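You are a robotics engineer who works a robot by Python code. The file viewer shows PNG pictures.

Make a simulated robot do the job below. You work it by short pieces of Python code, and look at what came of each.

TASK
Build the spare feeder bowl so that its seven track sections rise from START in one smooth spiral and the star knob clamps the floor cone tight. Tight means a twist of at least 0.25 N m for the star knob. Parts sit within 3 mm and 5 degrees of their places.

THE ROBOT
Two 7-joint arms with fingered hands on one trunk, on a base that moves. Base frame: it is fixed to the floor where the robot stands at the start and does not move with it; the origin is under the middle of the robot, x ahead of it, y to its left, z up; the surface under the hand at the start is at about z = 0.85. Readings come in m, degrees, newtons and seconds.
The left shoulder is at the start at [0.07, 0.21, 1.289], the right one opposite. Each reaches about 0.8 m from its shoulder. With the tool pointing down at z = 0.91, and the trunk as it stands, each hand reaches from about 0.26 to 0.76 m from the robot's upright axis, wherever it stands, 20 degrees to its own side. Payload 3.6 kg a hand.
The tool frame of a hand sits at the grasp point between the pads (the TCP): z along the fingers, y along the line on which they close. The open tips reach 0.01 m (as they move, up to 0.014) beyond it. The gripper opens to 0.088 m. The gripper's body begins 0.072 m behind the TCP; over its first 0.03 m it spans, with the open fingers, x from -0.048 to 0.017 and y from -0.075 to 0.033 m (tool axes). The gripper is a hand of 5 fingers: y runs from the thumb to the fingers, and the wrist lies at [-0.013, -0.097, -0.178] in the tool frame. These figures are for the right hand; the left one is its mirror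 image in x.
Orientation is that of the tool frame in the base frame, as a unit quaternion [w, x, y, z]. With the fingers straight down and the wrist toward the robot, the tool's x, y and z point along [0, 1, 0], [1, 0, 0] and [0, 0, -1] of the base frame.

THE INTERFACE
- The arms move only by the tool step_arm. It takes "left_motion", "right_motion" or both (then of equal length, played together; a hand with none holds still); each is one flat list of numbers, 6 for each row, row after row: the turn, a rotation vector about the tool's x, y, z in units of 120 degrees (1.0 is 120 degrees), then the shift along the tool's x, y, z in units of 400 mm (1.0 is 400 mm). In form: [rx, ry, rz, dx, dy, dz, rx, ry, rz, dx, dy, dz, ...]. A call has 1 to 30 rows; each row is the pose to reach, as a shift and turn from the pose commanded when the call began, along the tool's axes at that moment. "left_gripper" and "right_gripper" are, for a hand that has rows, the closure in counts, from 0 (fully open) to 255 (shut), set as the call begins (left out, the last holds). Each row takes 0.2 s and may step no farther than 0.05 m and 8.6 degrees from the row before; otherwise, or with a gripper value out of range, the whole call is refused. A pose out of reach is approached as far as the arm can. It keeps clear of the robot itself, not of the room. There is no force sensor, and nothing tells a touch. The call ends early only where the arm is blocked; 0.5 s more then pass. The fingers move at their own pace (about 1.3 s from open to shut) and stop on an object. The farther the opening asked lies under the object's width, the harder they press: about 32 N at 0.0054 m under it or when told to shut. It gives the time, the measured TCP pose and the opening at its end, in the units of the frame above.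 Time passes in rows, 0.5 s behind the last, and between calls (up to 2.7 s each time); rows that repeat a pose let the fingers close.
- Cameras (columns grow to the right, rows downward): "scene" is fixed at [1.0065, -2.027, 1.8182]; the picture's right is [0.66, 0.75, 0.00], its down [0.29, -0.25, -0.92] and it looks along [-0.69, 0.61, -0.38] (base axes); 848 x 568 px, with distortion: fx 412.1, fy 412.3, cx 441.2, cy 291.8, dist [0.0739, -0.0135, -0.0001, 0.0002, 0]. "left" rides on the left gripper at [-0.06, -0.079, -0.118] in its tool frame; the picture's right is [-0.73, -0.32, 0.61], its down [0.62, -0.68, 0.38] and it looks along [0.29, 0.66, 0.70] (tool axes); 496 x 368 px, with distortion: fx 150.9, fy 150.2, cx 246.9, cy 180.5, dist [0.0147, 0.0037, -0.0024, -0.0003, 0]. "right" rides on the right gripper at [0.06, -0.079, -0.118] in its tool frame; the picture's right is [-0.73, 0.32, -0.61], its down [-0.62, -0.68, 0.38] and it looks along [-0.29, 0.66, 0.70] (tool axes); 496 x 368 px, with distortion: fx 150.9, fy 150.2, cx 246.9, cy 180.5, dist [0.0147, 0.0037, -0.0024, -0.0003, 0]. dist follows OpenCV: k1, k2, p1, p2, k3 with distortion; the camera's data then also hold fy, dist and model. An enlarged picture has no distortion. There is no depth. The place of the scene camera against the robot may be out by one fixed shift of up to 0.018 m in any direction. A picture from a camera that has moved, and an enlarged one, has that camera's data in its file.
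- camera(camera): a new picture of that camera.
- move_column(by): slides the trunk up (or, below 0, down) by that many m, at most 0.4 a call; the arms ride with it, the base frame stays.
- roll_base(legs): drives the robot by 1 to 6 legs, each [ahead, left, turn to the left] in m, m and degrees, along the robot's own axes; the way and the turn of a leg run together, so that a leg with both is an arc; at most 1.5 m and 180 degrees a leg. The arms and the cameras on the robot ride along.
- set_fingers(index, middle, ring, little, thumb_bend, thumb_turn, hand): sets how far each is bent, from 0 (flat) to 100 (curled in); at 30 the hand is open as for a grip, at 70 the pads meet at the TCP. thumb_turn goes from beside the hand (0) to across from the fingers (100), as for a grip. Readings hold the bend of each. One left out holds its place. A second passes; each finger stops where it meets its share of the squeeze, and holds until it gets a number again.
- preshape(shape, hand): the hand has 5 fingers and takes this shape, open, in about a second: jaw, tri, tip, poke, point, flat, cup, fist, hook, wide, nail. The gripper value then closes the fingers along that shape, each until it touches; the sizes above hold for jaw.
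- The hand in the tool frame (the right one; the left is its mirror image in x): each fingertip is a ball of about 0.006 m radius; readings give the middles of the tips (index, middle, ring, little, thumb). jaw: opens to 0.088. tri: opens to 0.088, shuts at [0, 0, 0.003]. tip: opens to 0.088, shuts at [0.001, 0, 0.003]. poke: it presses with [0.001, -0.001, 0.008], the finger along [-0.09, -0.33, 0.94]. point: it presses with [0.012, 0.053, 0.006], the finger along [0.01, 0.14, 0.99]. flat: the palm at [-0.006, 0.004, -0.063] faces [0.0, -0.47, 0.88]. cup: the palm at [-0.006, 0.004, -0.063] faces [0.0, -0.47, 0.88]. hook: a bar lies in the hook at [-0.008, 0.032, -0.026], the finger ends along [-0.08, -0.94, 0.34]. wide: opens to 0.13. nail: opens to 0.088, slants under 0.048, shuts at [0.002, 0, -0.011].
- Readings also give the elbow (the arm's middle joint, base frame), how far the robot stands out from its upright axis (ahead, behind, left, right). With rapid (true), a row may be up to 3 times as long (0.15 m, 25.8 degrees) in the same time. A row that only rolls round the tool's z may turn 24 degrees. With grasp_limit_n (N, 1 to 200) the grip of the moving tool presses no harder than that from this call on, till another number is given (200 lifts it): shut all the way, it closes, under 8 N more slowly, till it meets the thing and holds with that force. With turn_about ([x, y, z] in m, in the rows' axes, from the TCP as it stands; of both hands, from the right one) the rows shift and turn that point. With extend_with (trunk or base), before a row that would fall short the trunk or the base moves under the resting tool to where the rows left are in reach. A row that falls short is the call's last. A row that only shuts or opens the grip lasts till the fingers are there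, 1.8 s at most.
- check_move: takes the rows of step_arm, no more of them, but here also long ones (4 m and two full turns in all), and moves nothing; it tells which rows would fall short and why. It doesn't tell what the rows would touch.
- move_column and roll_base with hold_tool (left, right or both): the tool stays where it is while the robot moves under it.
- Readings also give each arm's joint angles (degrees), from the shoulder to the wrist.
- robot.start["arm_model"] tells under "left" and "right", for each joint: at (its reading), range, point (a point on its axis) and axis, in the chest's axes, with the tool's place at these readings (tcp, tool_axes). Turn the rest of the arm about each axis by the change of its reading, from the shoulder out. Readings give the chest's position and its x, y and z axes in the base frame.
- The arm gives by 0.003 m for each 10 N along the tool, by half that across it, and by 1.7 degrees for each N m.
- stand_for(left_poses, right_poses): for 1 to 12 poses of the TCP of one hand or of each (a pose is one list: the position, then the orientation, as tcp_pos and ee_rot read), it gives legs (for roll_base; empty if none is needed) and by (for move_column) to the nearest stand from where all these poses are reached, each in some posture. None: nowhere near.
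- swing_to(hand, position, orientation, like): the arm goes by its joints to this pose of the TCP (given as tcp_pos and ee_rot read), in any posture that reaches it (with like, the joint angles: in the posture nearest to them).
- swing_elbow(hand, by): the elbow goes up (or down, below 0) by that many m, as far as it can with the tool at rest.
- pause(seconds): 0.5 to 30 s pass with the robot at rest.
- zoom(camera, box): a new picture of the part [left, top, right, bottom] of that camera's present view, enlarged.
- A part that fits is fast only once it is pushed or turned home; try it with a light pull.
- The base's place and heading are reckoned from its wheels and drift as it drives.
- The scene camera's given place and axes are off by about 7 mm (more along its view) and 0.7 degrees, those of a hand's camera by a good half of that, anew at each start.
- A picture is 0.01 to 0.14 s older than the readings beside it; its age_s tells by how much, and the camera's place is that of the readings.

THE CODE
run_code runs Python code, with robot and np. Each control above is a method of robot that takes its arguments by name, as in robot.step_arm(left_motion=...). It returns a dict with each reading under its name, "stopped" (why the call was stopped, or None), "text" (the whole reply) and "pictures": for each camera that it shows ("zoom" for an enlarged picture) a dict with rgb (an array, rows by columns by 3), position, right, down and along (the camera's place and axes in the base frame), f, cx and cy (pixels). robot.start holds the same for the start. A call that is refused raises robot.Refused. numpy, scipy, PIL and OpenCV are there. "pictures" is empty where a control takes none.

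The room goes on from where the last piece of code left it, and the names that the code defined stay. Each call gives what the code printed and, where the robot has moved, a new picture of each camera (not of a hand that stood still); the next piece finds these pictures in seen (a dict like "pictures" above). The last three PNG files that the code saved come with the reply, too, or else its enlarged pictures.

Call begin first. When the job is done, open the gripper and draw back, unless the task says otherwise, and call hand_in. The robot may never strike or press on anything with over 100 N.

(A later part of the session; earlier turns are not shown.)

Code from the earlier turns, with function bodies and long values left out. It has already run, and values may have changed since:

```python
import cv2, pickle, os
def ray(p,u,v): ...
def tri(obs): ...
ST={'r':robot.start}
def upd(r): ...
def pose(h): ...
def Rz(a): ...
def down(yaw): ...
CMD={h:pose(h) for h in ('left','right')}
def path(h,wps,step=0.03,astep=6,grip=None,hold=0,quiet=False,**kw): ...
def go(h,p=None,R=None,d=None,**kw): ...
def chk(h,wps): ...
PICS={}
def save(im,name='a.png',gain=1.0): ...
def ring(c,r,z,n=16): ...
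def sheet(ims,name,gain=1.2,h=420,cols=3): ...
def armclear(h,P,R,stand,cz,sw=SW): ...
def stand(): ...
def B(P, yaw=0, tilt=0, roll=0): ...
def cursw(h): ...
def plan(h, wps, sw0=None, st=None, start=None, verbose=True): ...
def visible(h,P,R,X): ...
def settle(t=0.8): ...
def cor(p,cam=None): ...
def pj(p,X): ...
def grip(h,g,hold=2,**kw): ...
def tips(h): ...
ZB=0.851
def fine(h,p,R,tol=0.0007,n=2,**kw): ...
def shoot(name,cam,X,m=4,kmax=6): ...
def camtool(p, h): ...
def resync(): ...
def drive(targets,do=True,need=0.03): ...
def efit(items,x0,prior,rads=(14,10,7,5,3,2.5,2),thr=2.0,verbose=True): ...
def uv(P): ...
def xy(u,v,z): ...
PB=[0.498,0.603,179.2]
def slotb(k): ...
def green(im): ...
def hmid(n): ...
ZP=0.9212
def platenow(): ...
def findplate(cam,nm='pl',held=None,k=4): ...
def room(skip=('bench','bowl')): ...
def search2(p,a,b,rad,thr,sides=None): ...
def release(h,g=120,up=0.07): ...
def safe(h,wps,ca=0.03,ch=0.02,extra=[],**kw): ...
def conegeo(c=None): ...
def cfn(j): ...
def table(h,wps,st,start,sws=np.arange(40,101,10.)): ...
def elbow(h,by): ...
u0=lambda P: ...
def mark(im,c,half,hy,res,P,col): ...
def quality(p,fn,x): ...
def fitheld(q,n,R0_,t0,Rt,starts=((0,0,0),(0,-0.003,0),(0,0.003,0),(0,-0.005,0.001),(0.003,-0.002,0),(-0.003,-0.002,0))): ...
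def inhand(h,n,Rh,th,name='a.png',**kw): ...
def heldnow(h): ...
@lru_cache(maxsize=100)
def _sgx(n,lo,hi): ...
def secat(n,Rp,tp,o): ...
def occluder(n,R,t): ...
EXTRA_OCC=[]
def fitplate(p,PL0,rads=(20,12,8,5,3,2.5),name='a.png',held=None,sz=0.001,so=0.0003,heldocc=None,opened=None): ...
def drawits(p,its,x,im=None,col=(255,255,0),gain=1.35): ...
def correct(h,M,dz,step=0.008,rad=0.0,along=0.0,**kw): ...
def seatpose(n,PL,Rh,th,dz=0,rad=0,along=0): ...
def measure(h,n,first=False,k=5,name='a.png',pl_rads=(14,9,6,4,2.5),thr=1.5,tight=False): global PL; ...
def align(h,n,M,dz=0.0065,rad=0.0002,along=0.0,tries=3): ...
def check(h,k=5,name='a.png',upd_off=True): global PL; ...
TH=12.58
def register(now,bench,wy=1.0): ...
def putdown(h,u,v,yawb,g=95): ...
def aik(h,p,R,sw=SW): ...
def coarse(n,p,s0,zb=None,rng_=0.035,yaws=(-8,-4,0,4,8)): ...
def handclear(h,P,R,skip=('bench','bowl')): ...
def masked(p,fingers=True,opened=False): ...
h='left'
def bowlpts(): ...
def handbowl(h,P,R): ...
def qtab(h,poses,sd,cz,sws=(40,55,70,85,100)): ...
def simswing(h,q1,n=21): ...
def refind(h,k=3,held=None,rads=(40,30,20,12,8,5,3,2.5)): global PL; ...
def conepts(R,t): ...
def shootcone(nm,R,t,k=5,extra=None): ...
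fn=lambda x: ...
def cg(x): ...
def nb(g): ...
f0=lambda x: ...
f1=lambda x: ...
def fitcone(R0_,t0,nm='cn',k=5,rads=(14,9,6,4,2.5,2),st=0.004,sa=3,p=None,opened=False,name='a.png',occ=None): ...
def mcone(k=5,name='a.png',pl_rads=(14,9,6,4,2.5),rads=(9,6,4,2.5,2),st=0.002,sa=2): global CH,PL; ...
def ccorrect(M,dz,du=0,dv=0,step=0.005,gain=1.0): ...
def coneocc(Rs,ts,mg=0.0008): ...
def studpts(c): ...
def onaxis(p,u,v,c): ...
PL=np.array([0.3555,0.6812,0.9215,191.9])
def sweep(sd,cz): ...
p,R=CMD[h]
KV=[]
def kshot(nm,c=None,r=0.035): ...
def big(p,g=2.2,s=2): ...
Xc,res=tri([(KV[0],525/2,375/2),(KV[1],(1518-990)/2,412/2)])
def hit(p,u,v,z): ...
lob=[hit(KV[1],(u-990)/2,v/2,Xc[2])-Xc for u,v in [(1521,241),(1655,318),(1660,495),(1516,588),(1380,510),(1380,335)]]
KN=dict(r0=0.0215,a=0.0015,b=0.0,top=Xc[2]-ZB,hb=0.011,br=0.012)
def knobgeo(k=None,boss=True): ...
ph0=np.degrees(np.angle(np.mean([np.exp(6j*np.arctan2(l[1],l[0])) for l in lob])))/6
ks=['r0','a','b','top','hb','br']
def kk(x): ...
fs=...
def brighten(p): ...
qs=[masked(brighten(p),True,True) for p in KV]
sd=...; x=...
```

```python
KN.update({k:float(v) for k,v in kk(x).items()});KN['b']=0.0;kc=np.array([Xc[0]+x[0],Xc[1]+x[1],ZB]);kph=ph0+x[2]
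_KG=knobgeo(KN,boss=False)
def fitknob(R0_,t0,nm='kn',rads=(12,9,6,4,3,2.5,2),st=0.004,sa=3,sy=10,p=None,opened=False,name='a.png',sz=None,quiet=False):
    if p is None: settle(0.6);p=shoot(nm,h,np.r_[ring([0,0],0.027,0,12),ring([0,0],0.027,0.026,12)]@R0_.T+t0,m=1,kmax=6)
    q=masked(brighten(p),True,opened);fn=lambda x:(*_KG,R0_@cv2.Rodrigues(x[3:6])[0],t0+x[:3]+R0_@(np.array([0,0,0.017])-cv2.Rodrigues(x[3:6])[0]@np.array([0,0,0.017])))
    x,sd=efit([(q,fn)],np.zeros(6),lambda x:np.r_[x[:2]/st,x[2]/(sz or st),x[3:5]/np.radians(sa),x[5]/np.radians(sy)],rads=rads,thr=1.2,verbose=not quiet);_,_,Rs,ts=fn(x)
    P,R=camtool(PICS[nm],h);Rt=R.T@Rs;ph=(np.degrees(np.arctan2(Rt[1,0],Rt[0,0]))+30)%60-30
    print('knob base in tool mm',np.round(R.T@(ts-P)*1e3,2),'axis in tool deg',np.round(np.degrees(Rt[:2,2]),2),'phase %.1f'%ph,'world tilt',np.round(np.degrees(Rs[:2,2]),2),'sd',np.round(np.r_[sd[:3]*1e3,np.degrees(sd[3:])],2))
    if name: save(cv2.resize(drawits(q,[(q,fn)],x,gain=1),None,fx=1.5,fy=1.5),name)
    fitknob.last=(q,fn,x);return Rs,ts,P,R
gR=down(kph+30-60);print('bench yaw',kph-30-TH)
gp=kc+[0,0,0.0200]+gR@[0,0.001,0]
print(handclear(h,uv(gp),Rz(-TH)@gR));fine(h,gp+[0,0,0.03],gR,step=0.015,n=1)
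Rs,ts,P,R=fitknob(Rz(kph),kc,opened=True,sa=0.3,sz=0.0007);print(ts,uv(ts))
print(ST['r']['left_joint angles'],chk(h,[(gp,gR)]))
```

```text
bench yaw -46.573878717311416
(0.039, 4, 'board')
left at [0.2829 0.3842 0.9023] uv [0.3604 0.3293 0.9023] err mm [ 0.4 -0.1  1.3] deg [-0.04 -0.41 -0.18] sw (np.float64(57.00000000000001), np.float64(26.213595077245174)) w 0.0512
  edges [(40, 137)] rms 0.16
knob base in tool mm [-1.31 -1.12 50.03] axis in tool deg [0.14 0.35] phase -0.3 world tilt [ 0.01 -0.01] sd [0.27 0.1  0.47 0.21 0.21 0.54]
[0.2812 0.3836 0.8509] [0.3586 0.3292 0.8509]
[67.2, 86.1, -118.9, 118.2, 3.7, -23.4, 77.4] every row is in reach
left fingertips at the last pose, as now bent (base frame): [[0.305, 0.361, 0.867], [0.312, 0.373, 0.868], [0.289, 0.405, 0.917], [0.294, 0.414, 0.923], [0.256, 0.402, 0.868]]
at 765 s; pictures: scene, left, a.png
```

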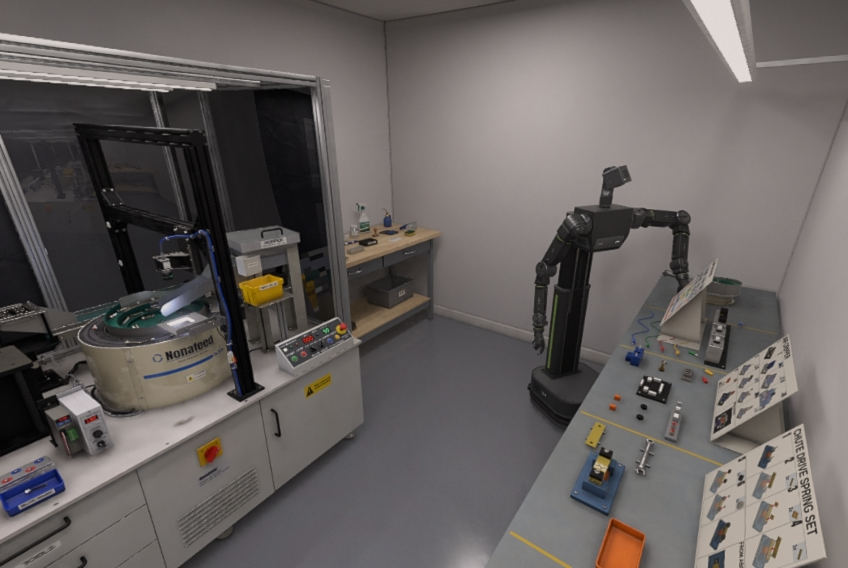

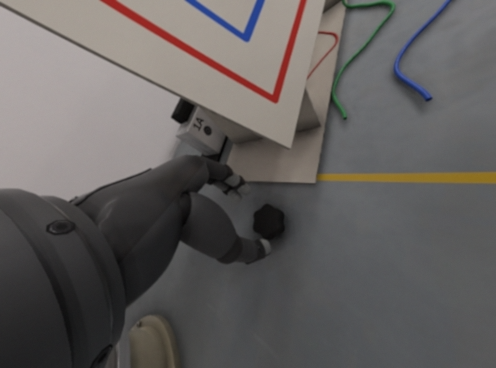

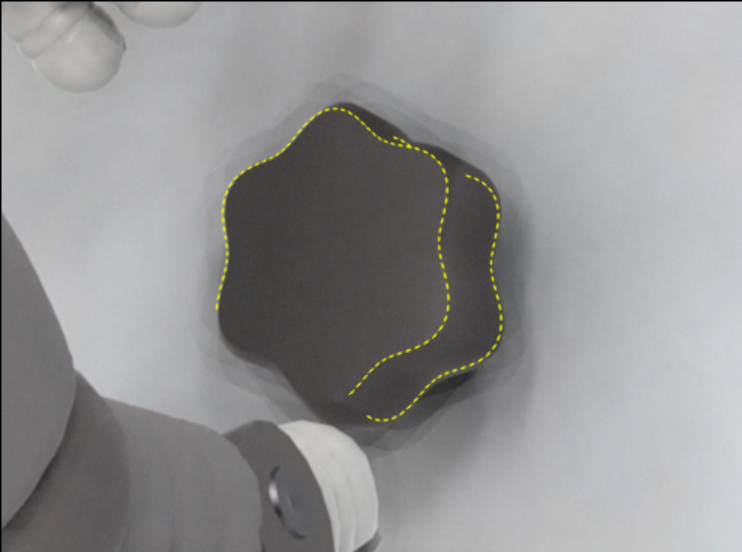

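```python
KN['rb']=KN['r0']+0.0004
def knobgeo(k=None):
    k=k or KN;a=np.linspace(0,2*np.pi,73);rf=lambda a,r0:r0*(1+k['a']/k['r0']*np.cos(6*a));r=rf(a,k['r0']);r2=rf(a,k['rb'])
    E={'t':np.c_[r*np.cos(a),r*np.sin(a),k['top']+0*a],'b':np.c_[r2*np.cos(a),r2*np.sin(a),k['hb']+0*a]}
    def inside(X,e=0.0002):
        r=np.hypot(X[...,0],X[...,1]);z=X[...,2];an=np.arctan2(X[...,1],X[...,0]);s=(z-k['hb'])/(k['top']-k['hb'])
        return (r<rf(an,k['rb']+(k['r0']-k['rb'])*s+0.0036*s*(1-s))-e)&(z>k['hb']+e)&(z<k['top']-e)
    return E,inside
KV3=KV+[cor(PICS['kn'])];ks=['r0','a','rb','top','hb']
def kk(x): return dict(KN,**{k:KN[k]+x[3+i] for i,k in enumerate(ks)})
fs=[(lambda j:lambda x:(*knobgeo(kk(x)),Rz(kph+x[2]),kc+np.array([x[0],x[1],0])+x[8+3*j:11+3*j]))(j) for j in range(3)]
qs=[masked(brighten(p),True,True) for p in KV3]
x,sd=efit(list(zip(qs,fs)),np.zeros(17),lambda x:np.r_[x[8:]/0.0006,x[3:8]/0.004],rads=(7,5,4,3,2.5,2),thr=1.0)
print({k:round(v*1e3,2) for k,v in kk(x).items()},kph+x[2],np.round(x*1e3,2),np.round(sd*1e3,2))
def crop(im,p,c,r=130,s=2.5):
    u,v=pj(p,np.array([c]))[0].astype(int);return cv2.resize(np.ascontiguousarray(im[max(v-r,0):v+r,max(u-r,0):u+r]),None,fx=s,fy=s,interpolation=cv2.INTER_CUBIC)
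sheet([crop(drawits(q,[(q,f)],x,gain=1),q,kc+[0,0,0.016]) for q,f in zip(qs,fs)],'a.png',gain=1,cols=3)
```

```text
edges [(107, 107), (96, 98), (83, 99)] rms 0.36
{'r0': np.float64(17.07), 'a': np.float64(1.52), 'b': 0.0, 'top': np.float64(22.04), 'hb': np.float64(9.07), 'br': 11.64, 'rb': np.float64(18.03)} -3.95900776394728 [  0.77  -0.59 -93.07   0.11   0.02   0.66  -1.48  -0.46   0.17  -0.07   0.18   0.     0.63   0.2   -0.17  -0.56  -0.43] [  0.59   0.27 111.74   0.08   0.02   0.11   0.83   0.9    0.3    0.35   0.29   0.27   0.26   0.31   0.26   0.29   0.29]
a.png cell 650 650
at 765 s; pictures: a.png
```

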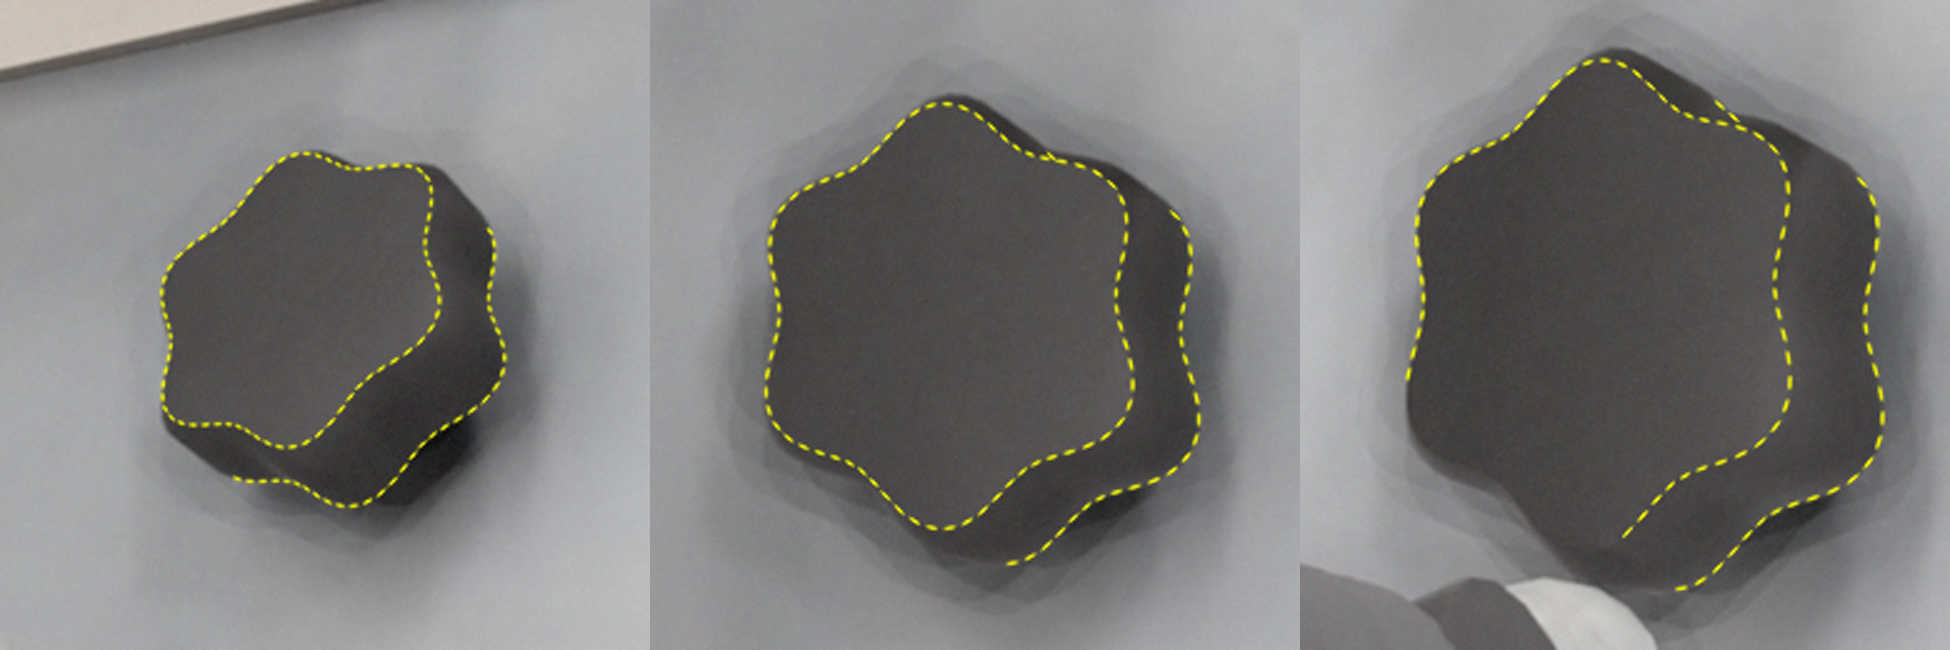

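```python
KN.update({k:float(v) for k,v in kk(x).items()});kc=kc+np.array([x[0],x[1],0])+np.r_[x[14:16]*0.5,0];kph+=x[2];_KG=knobgeo(KN)
gR=down(kph-30);gp=kc+[0,0,0.0182]+gR@[0,0.001,0]
fine(h,gp,gR,step=0.008,n=1,tol=0.001)
Rs,ts,P,R=fitknob(Rz(kph),kc,opened=True,sa=0.3,sz=0.0007,name='b.png')
e=R.T@(ts-P)
if abs(e[0])>0.0007 or abs(e[1]+0.001)>0.001:
    go(h,d=R@[e[0],e[1]+0.001,0],quiet=True,hold=1);Rs,ts,P,R=fitknob(Rs,ts,opened=True,sa=0.3,sz=0.0007,name='b.png')
r=grip(h,255,hold=4,grasp_limit_n=14);print(r['left_grip_width'],np.round(tips(h)[[0,1,4]],1))
Rs,ts,P,R=fitknob(Rs,ts,name='c.png',sz=0.001)
go(h,d=[0,0,0.02],step=0.005);print(np.round(tips(h)[[0,1,4]],1))
Rs,ts,P,R=fitknob(Rs,ts+[0,0,0.02]);KH=(R.T@Rs,R.T@(ts-P))
```

```text
left at [0.283  0.3831 0.8684] uv [0.3603 0.3283 0.8684] err mm [-0.2 -0.3 -0.8] deg [ 0.16 -0.05 -0.09] sw (np.float64(51.0), np.float64(21.610842287911538)) w 0.0512
  edges [(58, 100)] rms 0.30
knob base in tool mm [ 1.59 -0.31 17.4 ] axis in tool deg [ 0.22 -0.22] phase -0.0 world tilt [-0.    0.17] sd [0.15 0.03 0.19 0.17 0.15 0.21]
  edges [(63, 100)] rms 0.34
knob base in tool mm [-0.53 -0.85 17.61] axis in tool deg [ 0.52 -0.19] phase 0.2 world tilt [0.18 0.27] sd [0.14 0.03 0.18 0.16 0.14 0.2 ]
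0.0291 [[ -8.1  21.1   4.4]
 [  7.5  20.2   3.6]
 [ -0.1 -22.6   2. ]]
  edges [(64, 98)] rms 0.25
knob base in tool mm [-1.73 -1.86 17.08] axis in tool deg [0.63 0.21] phase -2.1 world tilt [0.57 0.15] sd [0.15 0.03 0.19 0.24 0.2  0.2 ]
left at [0.2833 0.3843 0.8882] err mm [ 0.  -0.1 -0.3] deg [ 0.21 -0.15 -0.07] w 0.0289
[[ -8.1  21.1   4.4]
 [  7.5  20.2   3.6]
 [ -0.1 -22.6   2. ]]
  edges [(66, 98)] rms 0.30
knob base in tool mm [-1.42 -1.57 17.55] axis in tool deg [0.16 0.12] phase -2.2 world tilt [ 0.19 -0.19] sd [0.15 0.03 0.18 0.25 0.19 0.2 ]
at 774 s; pictures: scene, left, b.png, c.png, a.png
```

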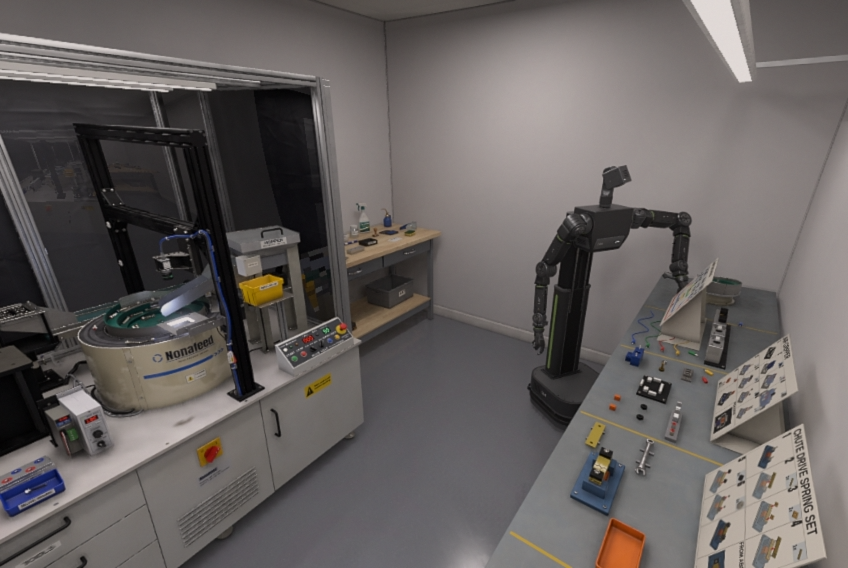

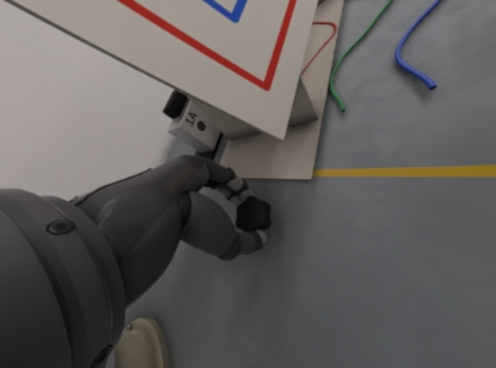

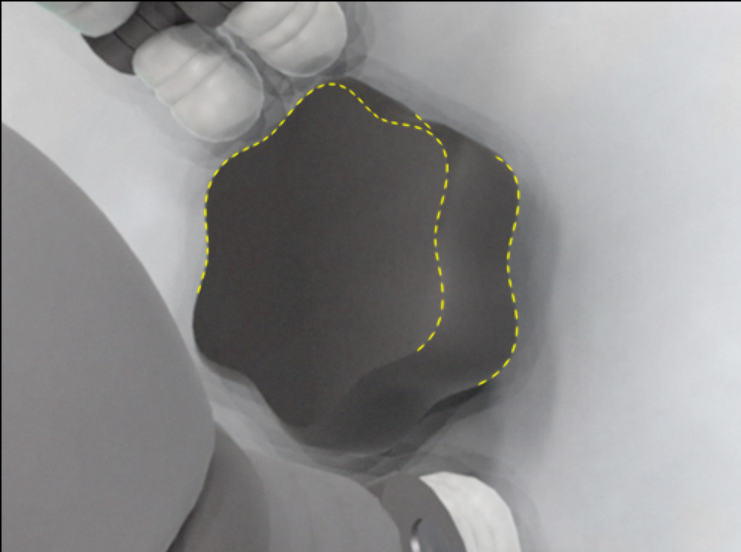

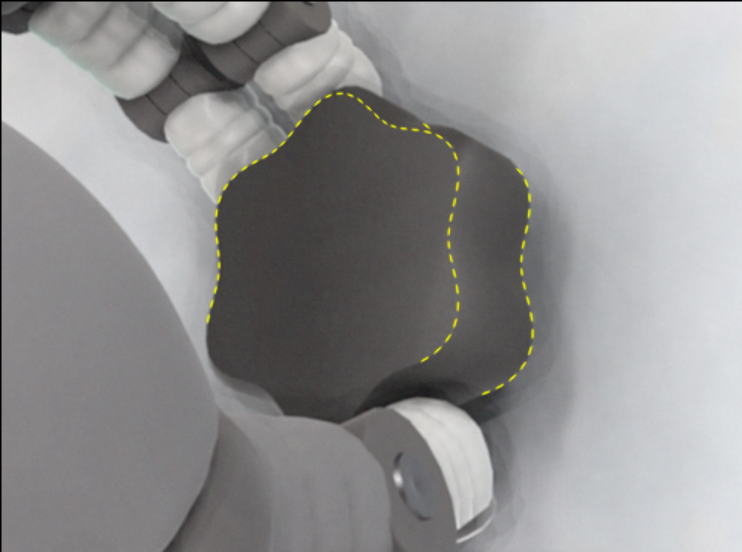

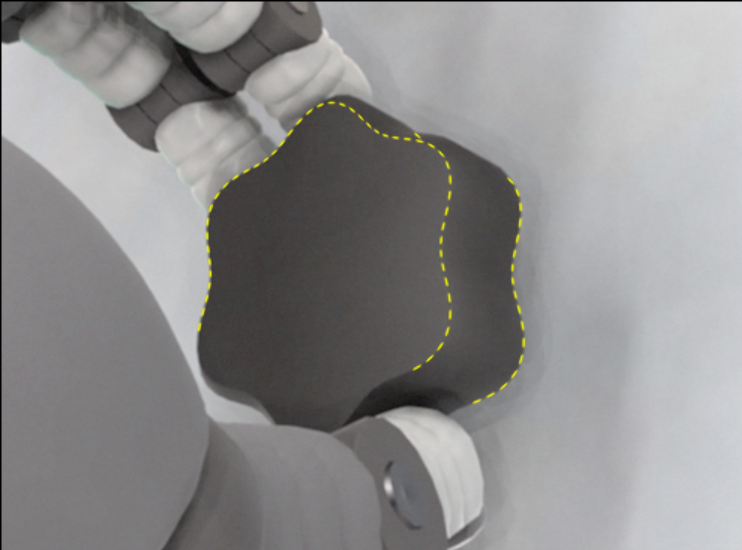

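```python
safe(h,[B([0.355,0.36,0.93],-46),B([0.35,0.43,1.03],-40),B([0.38,0.50,1.10],-10),B([0.43,0.57,1.115],20)],step=0.025,astep=6);print(ST['r']['left_joint angles'])
drive([(-0.08,0.25,stand()[0][2])])
r=upd(robot.move_column(by=-0.025,hold_tool='left'));settle(0.6);resync();print(stand(),r['left_joint angles'],cursw(h),uv(pose(h)[0]))
safe(h,[B([PB[0]-0.02,PB[1],1.06],30)],step=0.02);print(ST['r']['left_joint angles'])
def knobocc(Rs,ts):
    def o(X,c):
        Xl=(X-ts)@Rs;cl=Rs.T@(c-ts);out=np.zeros(len(X),bool)
        for z,r_ in ((0.0,0.014),(0.009,0.023),(0.022,0.023)):
            t=(z-cl[2])/(Xl[:,2]-cl[2]);Q=cl+(Xl-cl)*t[:,None];out|=(np.hypot(Q[:,0],Q[:,1])<r_)&(t<1.0)&(t>0)
        return out
    return o
P,R=pose(h);EXTRA_OCC.clear();EXTRA_OCC.extend([coneocc(np.eye(3),platenow()[:3],0.002),knobocc(R@KH[0],P+R@KH[1])])
refind(h,k=4,rads=(30,20,12,8,5,3,2.5))
```

```text
rows 15 unreach [] sw 57..57 end 57 min margin 12 arm clear 0.108 self 0.234 hand (0.045, 7, 'board')
left at [0.2979 0.6328 1.1151] err mm [ 0.1 -1.5  0.1] deg [ 0.1  -0.05 -0.09] w 0.0287
   sw (np.float64(72.0), np.float64(23.351748737793855)) [('board', 0.218, [0.37, 0.48, 1.23]), ('left', 0.226, [0.08, 0.67, 1.38])]
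[64.1, 122.7, -81.4, 121.1, 58.5, -52.5, 69.2]
legs [[0.033, 0.045, 0.0]] least room (0.042, 'bowl', [0.43, 0.57, 1.1], [-0.13, 0.23, -32.91])
stand [ -0.081   0.249 -33.008] 1.317
((np.float64(-0.08218278503030396), np.float64(0.2507898665061328), np.float64(-33.007943561104625)), np.float64(1.2938)) [64.1, 124.1, -76.9, 121.2, 63.2, -55.1, 65.7] (np.float64(72.0), np.float64(23.51565235699195)) [0.4826 0.5888 1.1155]
rows 2 unreach [] sw 72..72 end 72 min margin 23 arm clear 0.193 self 0.285 hand (0.22, 5, 'board')
left at [0.337  0.6763 1.0592] err mm [-0.4 -0.7 -0.8] deg [0.26 0.01 0.37] w 0.0281
   sw (np.float64(69.0), np.float64(24.360331642323473)) [('left', 0.207, [0.14, 0.69, 1.35]), ('board', 0.219, [0.44, 0.51, 1.18])]
[63.4, 120.2, -86.3, 120.4, 50.6, -55.8, 83.9]
  edges [(9, 9), (42, 42), (72, 72), (72, 72), (83, 85), (72, 72), (8, 69), (36, 63), (0, 7)] rms 0.41
plate [  0.3567   0.6806   0.9207 191.6249] tilt [-0.12  0.09] sd [0.05 0.09 0.12 0.13 0.08 0.08] {5: [0.4, 0.2, -0.1], 6: [0.1, -0.1, 0.2], 7: [0.6, -0.8, -0.0], 4: [0.4, 0.2, -1.2], 1: [0.3, 0.1, -0.2], 3: [0.4, 0.2, 0.3], 2: [0.4, -0.1, 0.1]}
shift mm [-0.2 -0.8] turn -0.28
map: O [ 0.0001 -0.0154  0.    ] TH 12.42 stand [ -0.08    0.249 -32.725]
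at 784 s; pictures: scene, right, left, a.png
```

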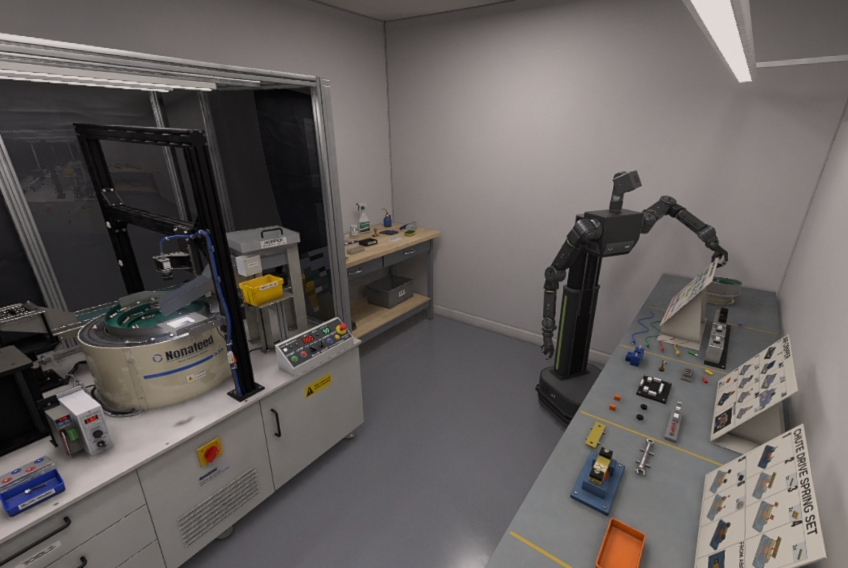

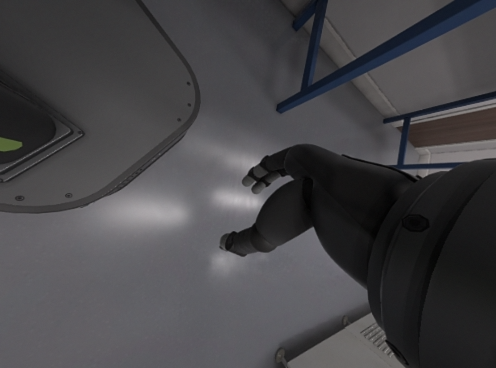

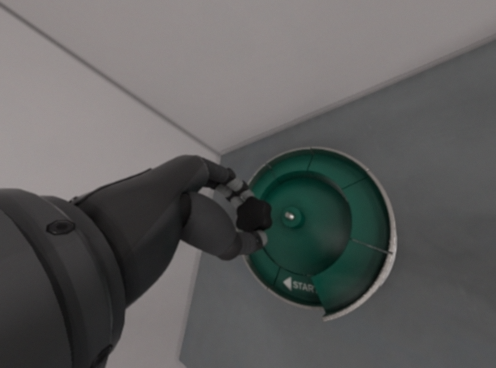

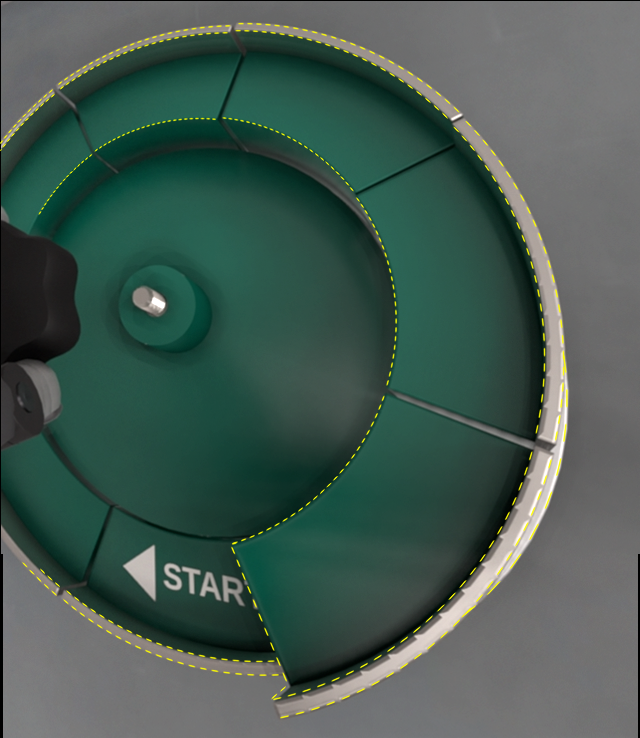

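```python
def mknob(k=5,name='a.png',pl_rads=(18,12,8,5,3.5,2.5),kw={},opened=False,t0=None,zoomed=True):
    global PL,KH
    settle(0.7);P,R=pose(h);X=np.r_[ring(PL,0.112,ZP+0.03,36),ring(PL,0.112,ZP+0.07,36),ring(P+R@KH[1],0.025,P[2],12)]
    p=shoot('kn',h,X[visible(h,P,R,X)],m=5,kmax=k);P,R=camtool(PICS['kn'],h)
    R0_,t0_=(R@KH[0],P+R@KH[1]) if t0 is None else t0
    Rs,ts,P,R=fitknob(R0_,t0_,p=p,name=None,opened=opened,quiet=True,**dict(dict(rads=(9,6,4,3,2.5,2),st=0.002,sa=2),**kw));KH=(R.T@Rs,R.T@(ts-P))
    EXTRA_OCC.clear();EXTRA_OCC.extend([coneocc(np.eye(3),PL[:3].copy(),0.002),knobocc(Rs,ts)])
    import io,contextlib
    with contextlib.redirect_stdout(io.StringIO()) as so: xp,(Rp,tp)=fitplate(p,PL,rads=pl_rads,name=None,opened=opened,so=0.0002)
    PL=xp[:4].copy();mknob.log=so.getvalue()
    Rb=Rp@Rz(-PB[2]);e=Rb.T@(ts-tp);ax=Rb.T@Rs[:,2];Rl=Rb.T@Rs;ph=np.degrees(np.arctan2(Rl[1,0],Rl[0,0]));Rl=Rb.T@R;yaw=np.degrees(np.arctan2(Rl[1,1],Rl[0,1]))
    print('>>> knob base: u %.2f v %.2f up %.2f mm'%tuple(e*1e3),'lean',np.round(np.degrees(ax[:2]),2),'knob angle %.1f hand yaw %.1f'%(ph,yaw),'plate',np.round(xp[:3],4),so.getvalue().split('\n')[0][-9:])
    if name:
        q,fn,x=fitknob.last;im=drawits(p,[(q,fn)],x,drawits(p,*fitplate.last[:2]),(255,60,60));save(im,name)
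        if zoomed: save(crop((255*np.clip(p['rgb']/255.*1.8,0,1)**0.75).astype(np.uint8),p,ts+[0,0,0.004],r=150,s=2.5),'z'+name)
    return dict(Rs=Rs,ts=ts,Rb=Rb,tp=tp,e=e,ax=ax,P=P,R=R,ph=ph,yaw=yaw,p=p)
def turn(deg,c,dz=0.0,astep=5,hold=1,**kw):
    # turn the commanded pose about the vertical through c
    p0,Ra=CMD[h];n=max(1,int(np.ceil(abs(deg)/astep)));c=np.array([c[0],c[1],0.])
    wps=[(c+Rz(deg*i/n)@(p0-c)+[0,0,dz*i/n],Rz(deg*i/n)@Ra) for i in range(1,n+1)]
    return path(h,wps,step=0.02,astep=astep+0.5,hold=hold,quiet=True,**kw)
M=mknob(name=None)
ccorrect(M,0.061,step=0.008);M=mknob()
ccorrect(M,0.061,step=0.003);M=mknob(name=None)
log=[]
for i in range(4):
    c=CMD[h][0]+CMD[h][1]@KH[1]
    turn(-25,c);print(ST['r']['left_joint angles'],cursw(h));M=mknob(name=None,k=4)
```

```text
knob base in tool mm [-1.79 -2.04 17.63] axis in tool deg [-0.05 -0.08] phase -3.5 world tilt [-0.01 -0.21] sd [0.08 0.22 0.35 0.39 0.25 0.31]
>>> knob base: u -21.23 v -1.80 up 120.86 mm lean [-0.23 -0.29] knob angle 63.9 hand yaw 30.3 plate [0.3567 0.6807 0.9207]  rms 0.43
knob base in tool mm [-1.44 -1.98 17.53] axis in tool deg [-0.12  0.4 ] phase -3.1 world tilt [0.45 0.21] sd [0.05 0.16 0.21 0.29 0.2  0.24]
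>>> knob base: u 0.24 v 0.44 up 61.07 mm lean [0.37 0.  ] knob angle 63.2 hand yaw 30.1 plate [0.3552 0.6805 0.9212]  rms 0.40
knob base in tool mm [-1.41 -2.   17.55] axis in tool deg [-0.2   0.46] phase -3.1 world tilt [0.55 0.19] sd [0.05 0.16 0.21 0.28 0.2  0.24]
>>> knob base: u 0.22 v 0.46 up 61.10 mm lean [ 0.48 -0.03] knob angle 63.2 hand yaw 30.1 plate [0.3552 0.6806 0.9213]  rms 0.40
[57.2, 115.2, -93.8, 108.6, 50.9, -26.7, 63.7] (np.float64(57.00000000000001), np.float64(32.35510735157476))
knob base in tool mm [-2.28 -2.14 17.5 ] axis in tool deg [1.21 0.38] phase -3.8 world tilt [-0.15  1.32] sd [0.13 0.16 0.25 0.35 0.25 0.31]
>>> knob base: u 0.15 v -1.55 up 60.97 mm lean [0.02 1.31] knob angle 39.0 hand yaw 5.3 plate [0.3565 0.6814 0.921 ]  rms 0.41
[55.0, 114.9, -93.3, 100.2, 112.4, -16.7, -16.3] (np.float64(54.0), np.float64(32.58013702483822))
knob base in tool mm [-2.06 -2.33 17.49] axis in tool deg [1.07 0.27] phase -3.9 world tilt [0.53 1.38] sd [0.19 0.1  0.26 0.37 0.27 0.32]
>>> knob base: u -0.73 v -2.25 up 60.68 mm lean [0.85 1.28] knob angle 14.0 hand yaw -19.9 plate [0.3561 0.6819 0.9212]  rms 0.43
[79.4, 112.2, -105.7, 88.6, 130.8, -39.7, -60.3] (np.float64(66.0), np.float64(30.253349294571933))
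knob base in tool mm [-1.87 -2.17 17.7 ] axis in tool deg [ 1.15 -0.29] phase -3.6 world tilt [0.67 1.49] sd [0.2  0.05 0.26 0.36 0.27 0.3 ]
>>> knob base: u -0.80 v -2.47 up 61.10 mm lean [0.96 1.33] knob angle -11.4 hand yaw -44.9 plate [0.3566 0.6816 0.9202]  rms 0.42
[85.9, 105.8, -109.3, 76.3, 137.2, -59.5, -86.6] (np.float64(69.0), np.float64(21.63334627422661))
knob base in tool mm [-1.27 -1.64 18.11] axis in tool deg [-0.83  0.35] phase -4.3 world tilt [-0.19 -0.77] sd [0.18 0.1  0.26 0.36 0.26 0.3 ]
>>> knob base: u -1.00 v -2.58 up 60.85 mm lean [-0.34 -0.7 ] knob angle -35.4 hand yaw -69.8 plate [0.3569 0.6825 0.9211]  rms 0.41
at 798 s; pictures: scene, left, a.png, za.png
```

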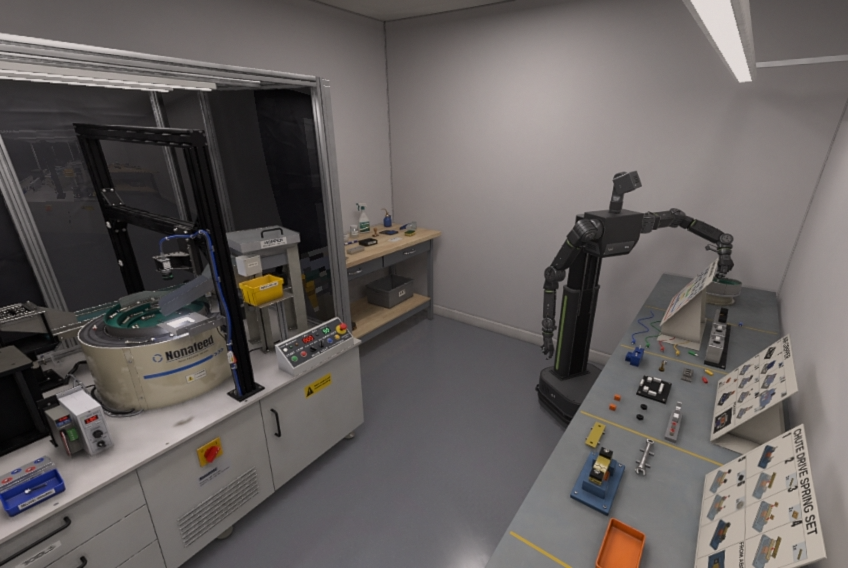

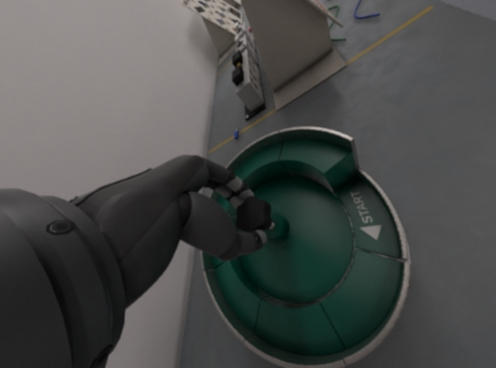

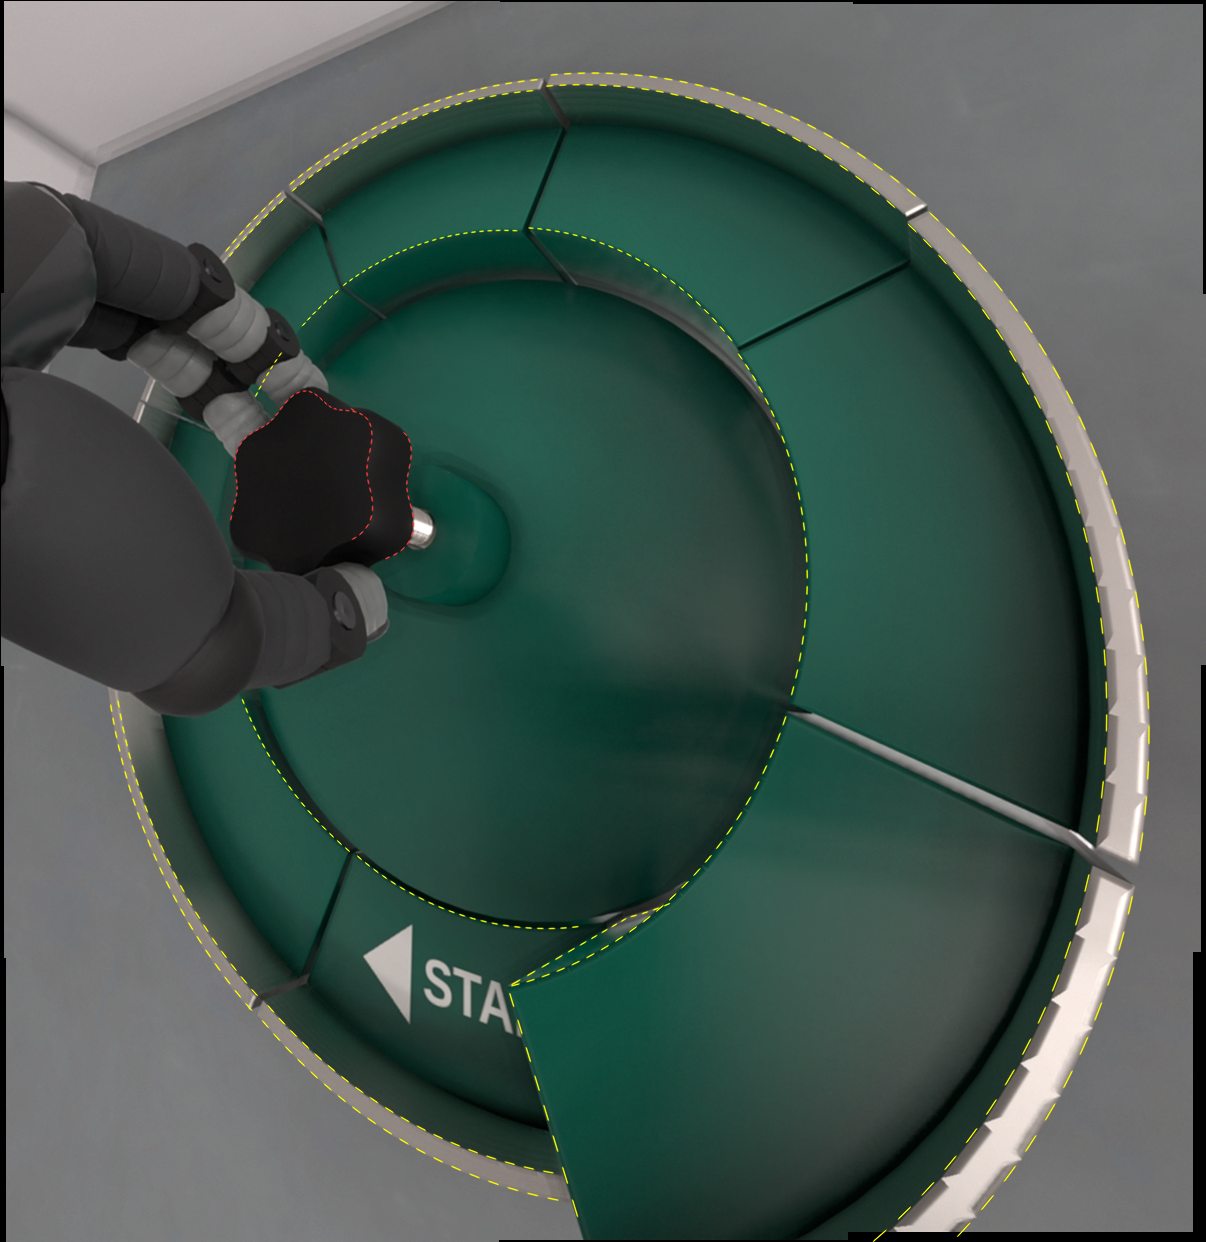

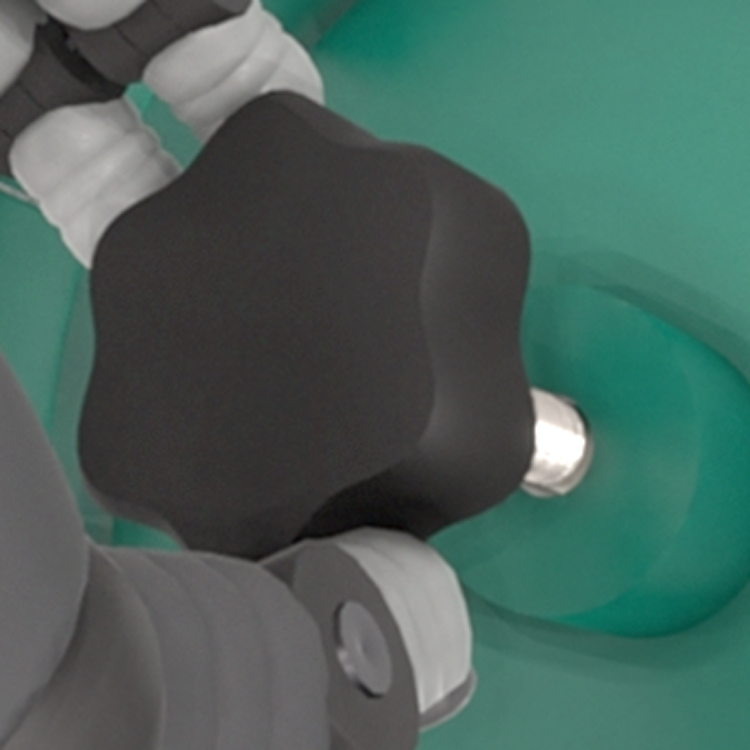

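```python
KH0=(KH[0].copy(),np.array([-0.0015,-0.0020,0.0175]))
def maxis(k=4,opened=False,z=0.055):
    # where the stud's axis is against the hand (bench axes), from the bowl only
    global PL
    settle(0.6);P,R=pose(h);X=np.r_[ring(PL,0.112,ZP+0.03,36),ring(PL,0.112,ZP+0.07,36)]
    p=shoot('ax',h,X[visible(h,P,R,X)],m=5,kmax=k);P,R=camtool(PICS['ax'],h)
    EXTRA_OCC.clear();EXTRA_OCC.extend([coneocc(np.eye(3),PL[:3].copy(),0.002),knobocc(np.eye(3),np.array([P[0],P[1],P[2]-0.0175]))])
    import io,contextlib
    with contextlib.redirect_stdout(io.StringIO()) as so: xp,(Rp,tp)=fitplate(p,PL,rads=(16,11,7,4.5,3,2.5),name=None,opened=opened,so=0.0002)
    PL=xp[:4].copy();Rb=Rp@Rz(-PB[2]);e=Rb.T@(P+R@KH0[1]-tp);Rl=Rb.T@R
    return e,np.degrees(np.arctan2(Rl[1,1],Rl[0,1])),np.degrees(-Rl[:2,2])
def cmdinfo(): p0,Ra=CMD[h];return uv(p0+Ra@KH0[1])
def show(tag):
    e,y,t=maxis();print(tag,'yaw %.1f'%y,'e mm',np.round(e*1e3,2),'tilt',np.round(t,2),'cmd',np.round((cmdinfo()-[PB[0],PB[1],ZP])*1e3,2),ST['r']['left_joint angles']);return e,y
show('now')
cK=CMD[h][0]+CMD[h][1]@KH0[1]
turn(110,cK,astep=7);show('back')
LOG=[]
for i in range(6):
    turn(-20,cK,astep=4);LOG.append(show('fwd'))
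```

```text
now yaw -69.8 e mm [-1.31 -2.31 61.46] tilt [ 0.31 -0.09] cmd [ 0.64 -0.86 61.3 ] [85.9, 105.9, -109.3, 76.4, 137.2, -59.5, -86.5]
back yaw 40.0 e mm [-0.09 -0.05 60.98] tilt [-0.08  0.17] cmd [ 0.64 -0.86 61.3 ] [60.1, 110.0, -91.1, 112.8, 44.2, -57.6, 100.0]
fwd yaw 20.4 e mm [ 0.46 -1.13 61.15] tilt [-0.35  0.48] cmd [ 0.64 -0.86 61.3 ] [57.1, 113.9, -91.9, 111.8, 44.0, -39.4, 83.7]
fwd yaw 0.5 e mm [-0.03 -1.62 60.19] tilt [0.17 0.34] cmd [ 0.64 -0.86 61.3 ] [47.2, 115.5, -88.0, 107.4, 55.6, -19.8, 59.0]
fwd yaw -19.6 e mm [ 0.66 -2.86 60.67] tilt [0.17 0.23] cmd [ 0.64 -0.86 61.3 ] [-5.5, 121.0, -63.9, 100.3, 70.9, 17.4, 46.8]
fwd yaw -39.7 e mm [-0.14 -2.56 60.14] tilt [0.31 0.19] cmd [ 0.64 -0.86 61.3 ] [-17.0, 120.7, -59.8, 91.2, 52.6, 35.3, 52.1]
code58:27: RuntimeWarning: divide by zero encountered in divide
  if ov.sum()>200: im*=np.median((acc[ov]/ws[ov][:,None]+1)/(im[ov]+1),axis=0)
fwd yaw -59.6 e mm [-1.02 -2.13 60.83] tilt [0.5  0.19] cmd [ 0.64 -0.86 61.3 ] [-23.7, 118.2, -54.6, 81.1, 38.2, 49.4, 50.7]
fwd yaw -79.8 e mm [-1.6  -2.16 60.66] tilt [0.45 0.1 ] cmd [ 0.64 -0.86 61.3 ] [-30.6, 114.8, -45.7, 70.8, 24.5, 62.0, 46.5]
at 816 s; pictures: scene, left, 2316_zoom.png, 2317_zoom.png, 2318_zoom.png
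```

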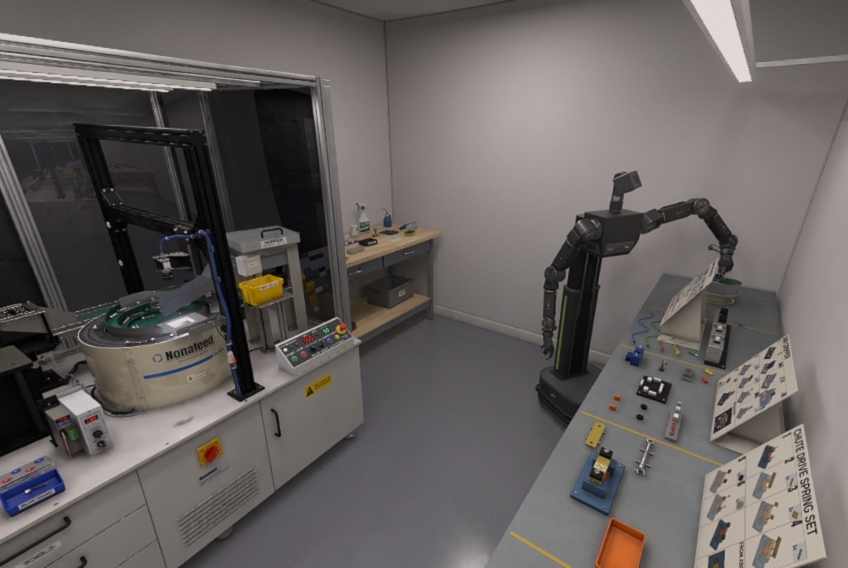

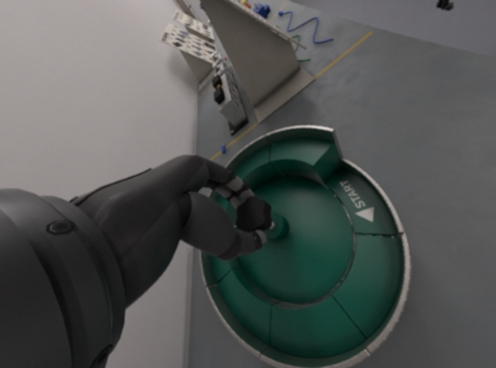

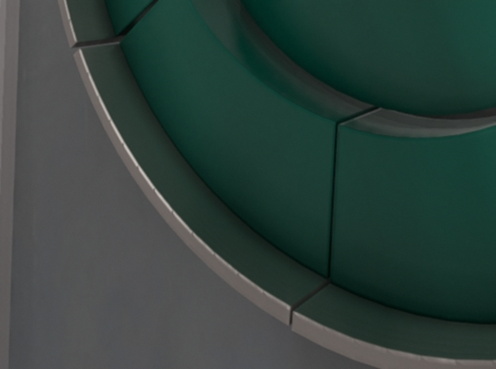

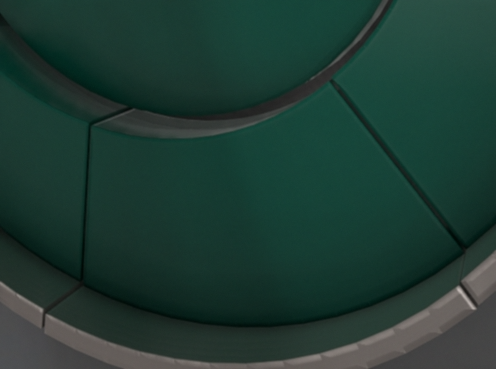

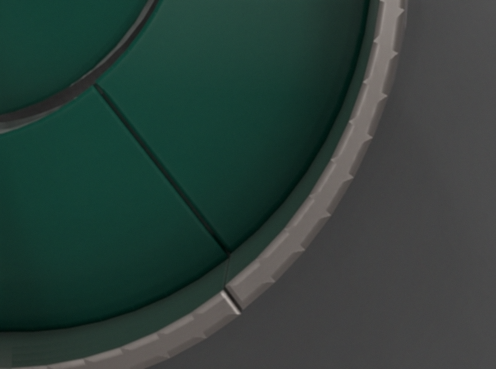

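```python
D=[(40.0,-0.09,-0.05),(30.1,0.22,0.46-0.5)]+[(y,e[0]*1e3,e[1]*1e3) for e,y in LOG]+[(-69.8,-1.31,-2.31),(5.3,0.15,-1.55),(-19.9,-0.73,-2.25),(-44.9,-0.8,-2.47)]
A=np.concatenate([np.c_[np.eye(2),down(y)[:2,:2]] for y,_,_ in D]);b=np.array([[u,v] for _,u,v in D]).ravel()
sol=np.linalg.lstsq(A,b,rcond=None)[0];print('e0',sol[:2],'delta tool',sol[2:],'resid',np.round((A@sol-b).reshape(-1,2),2).tolist())
DEL=np.r_[sol[2:]*1e-3,0]
def cen(): return CMD[h][0]+CMD[h][1]@(KH0[1]+DEL)
turn(130,cen(),astep=7);e,y=show('back')
go(h,d=-Rz(TH)@[e[0],e[1],0],quiet=True,hold=1);e,y=show('centred')
LOG2=[]
for i in range(4):
    turn(-30,cen(),astep=4);LOG2.append(show('fwd'))
save(PICS['ax'],'a.png')
```

```text
e0 [-1.3242 -0.8878] delta tool [-0.6226  1.5267] resid [[0.34, -0.33], [0.09, -0.62], [-0.14, 0.19], [0.23, 0.12], [-0.76, 0.87], [-0.41, 0.22], [-0.07, -0.39], [-0.07, -0.34], [-0.07, -0.23], [0.1, 0.18], [0.63, 0.26], [0.12, 0.06]]
back yaw 50.0 e mm [-1.78 -2.88 60.89] tilt [-0.19  0.06] cmd [-1.16 -3.25 61.3 ] [41.8, 108.0, -76.6, 112.7, 47.3, -61.8, 113.0]
centred yaw 50.0 e mm [-0.7  -0.11 59.89] tilt [-0.18  0.05] cmd [ 0.62 -0.37 61.3 ] [41.7, 107.9, -76.7, 112.1, 47.3, -61.2, 112.7]
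fwd yaw 20.2 e mm [-0.38  0.19 60.56] tilt [-0.12  0.13] cmd [ 0.43  0.46 61.3 ] [38.4, 114.3, -80.6, 111.6, 41.0, -34.1, 93.3]
fwd yaw -9.5 e mm [-0.03 -0.54 61.18] tilt [0.15 0.46] cmd [ 0.68  1.28 61.3 ] [20.2, 117.2, -74.7, 103.8, 45.1, -1.2, 70.9]
fwd yaw -39.6 e mm [ 0.29  0.33 61.09] tilt [0.19 0.42] cmd [ 1.3   1.86 61.3 ] [2.0, 115.9, -66.5, 90.6, 30.0, 29.0, 67.1]
fwd yaw -70.0 e mm [ 0.3   0.95 60.72] tilt [0.42 0.23] cmd [ 2.13  2.05 61.3 ] [-6.6, 109.8, -55.7, 74.7, 10.5, 52.9, 61.1]
at 834 s; pictures: scene, left, a.png
```

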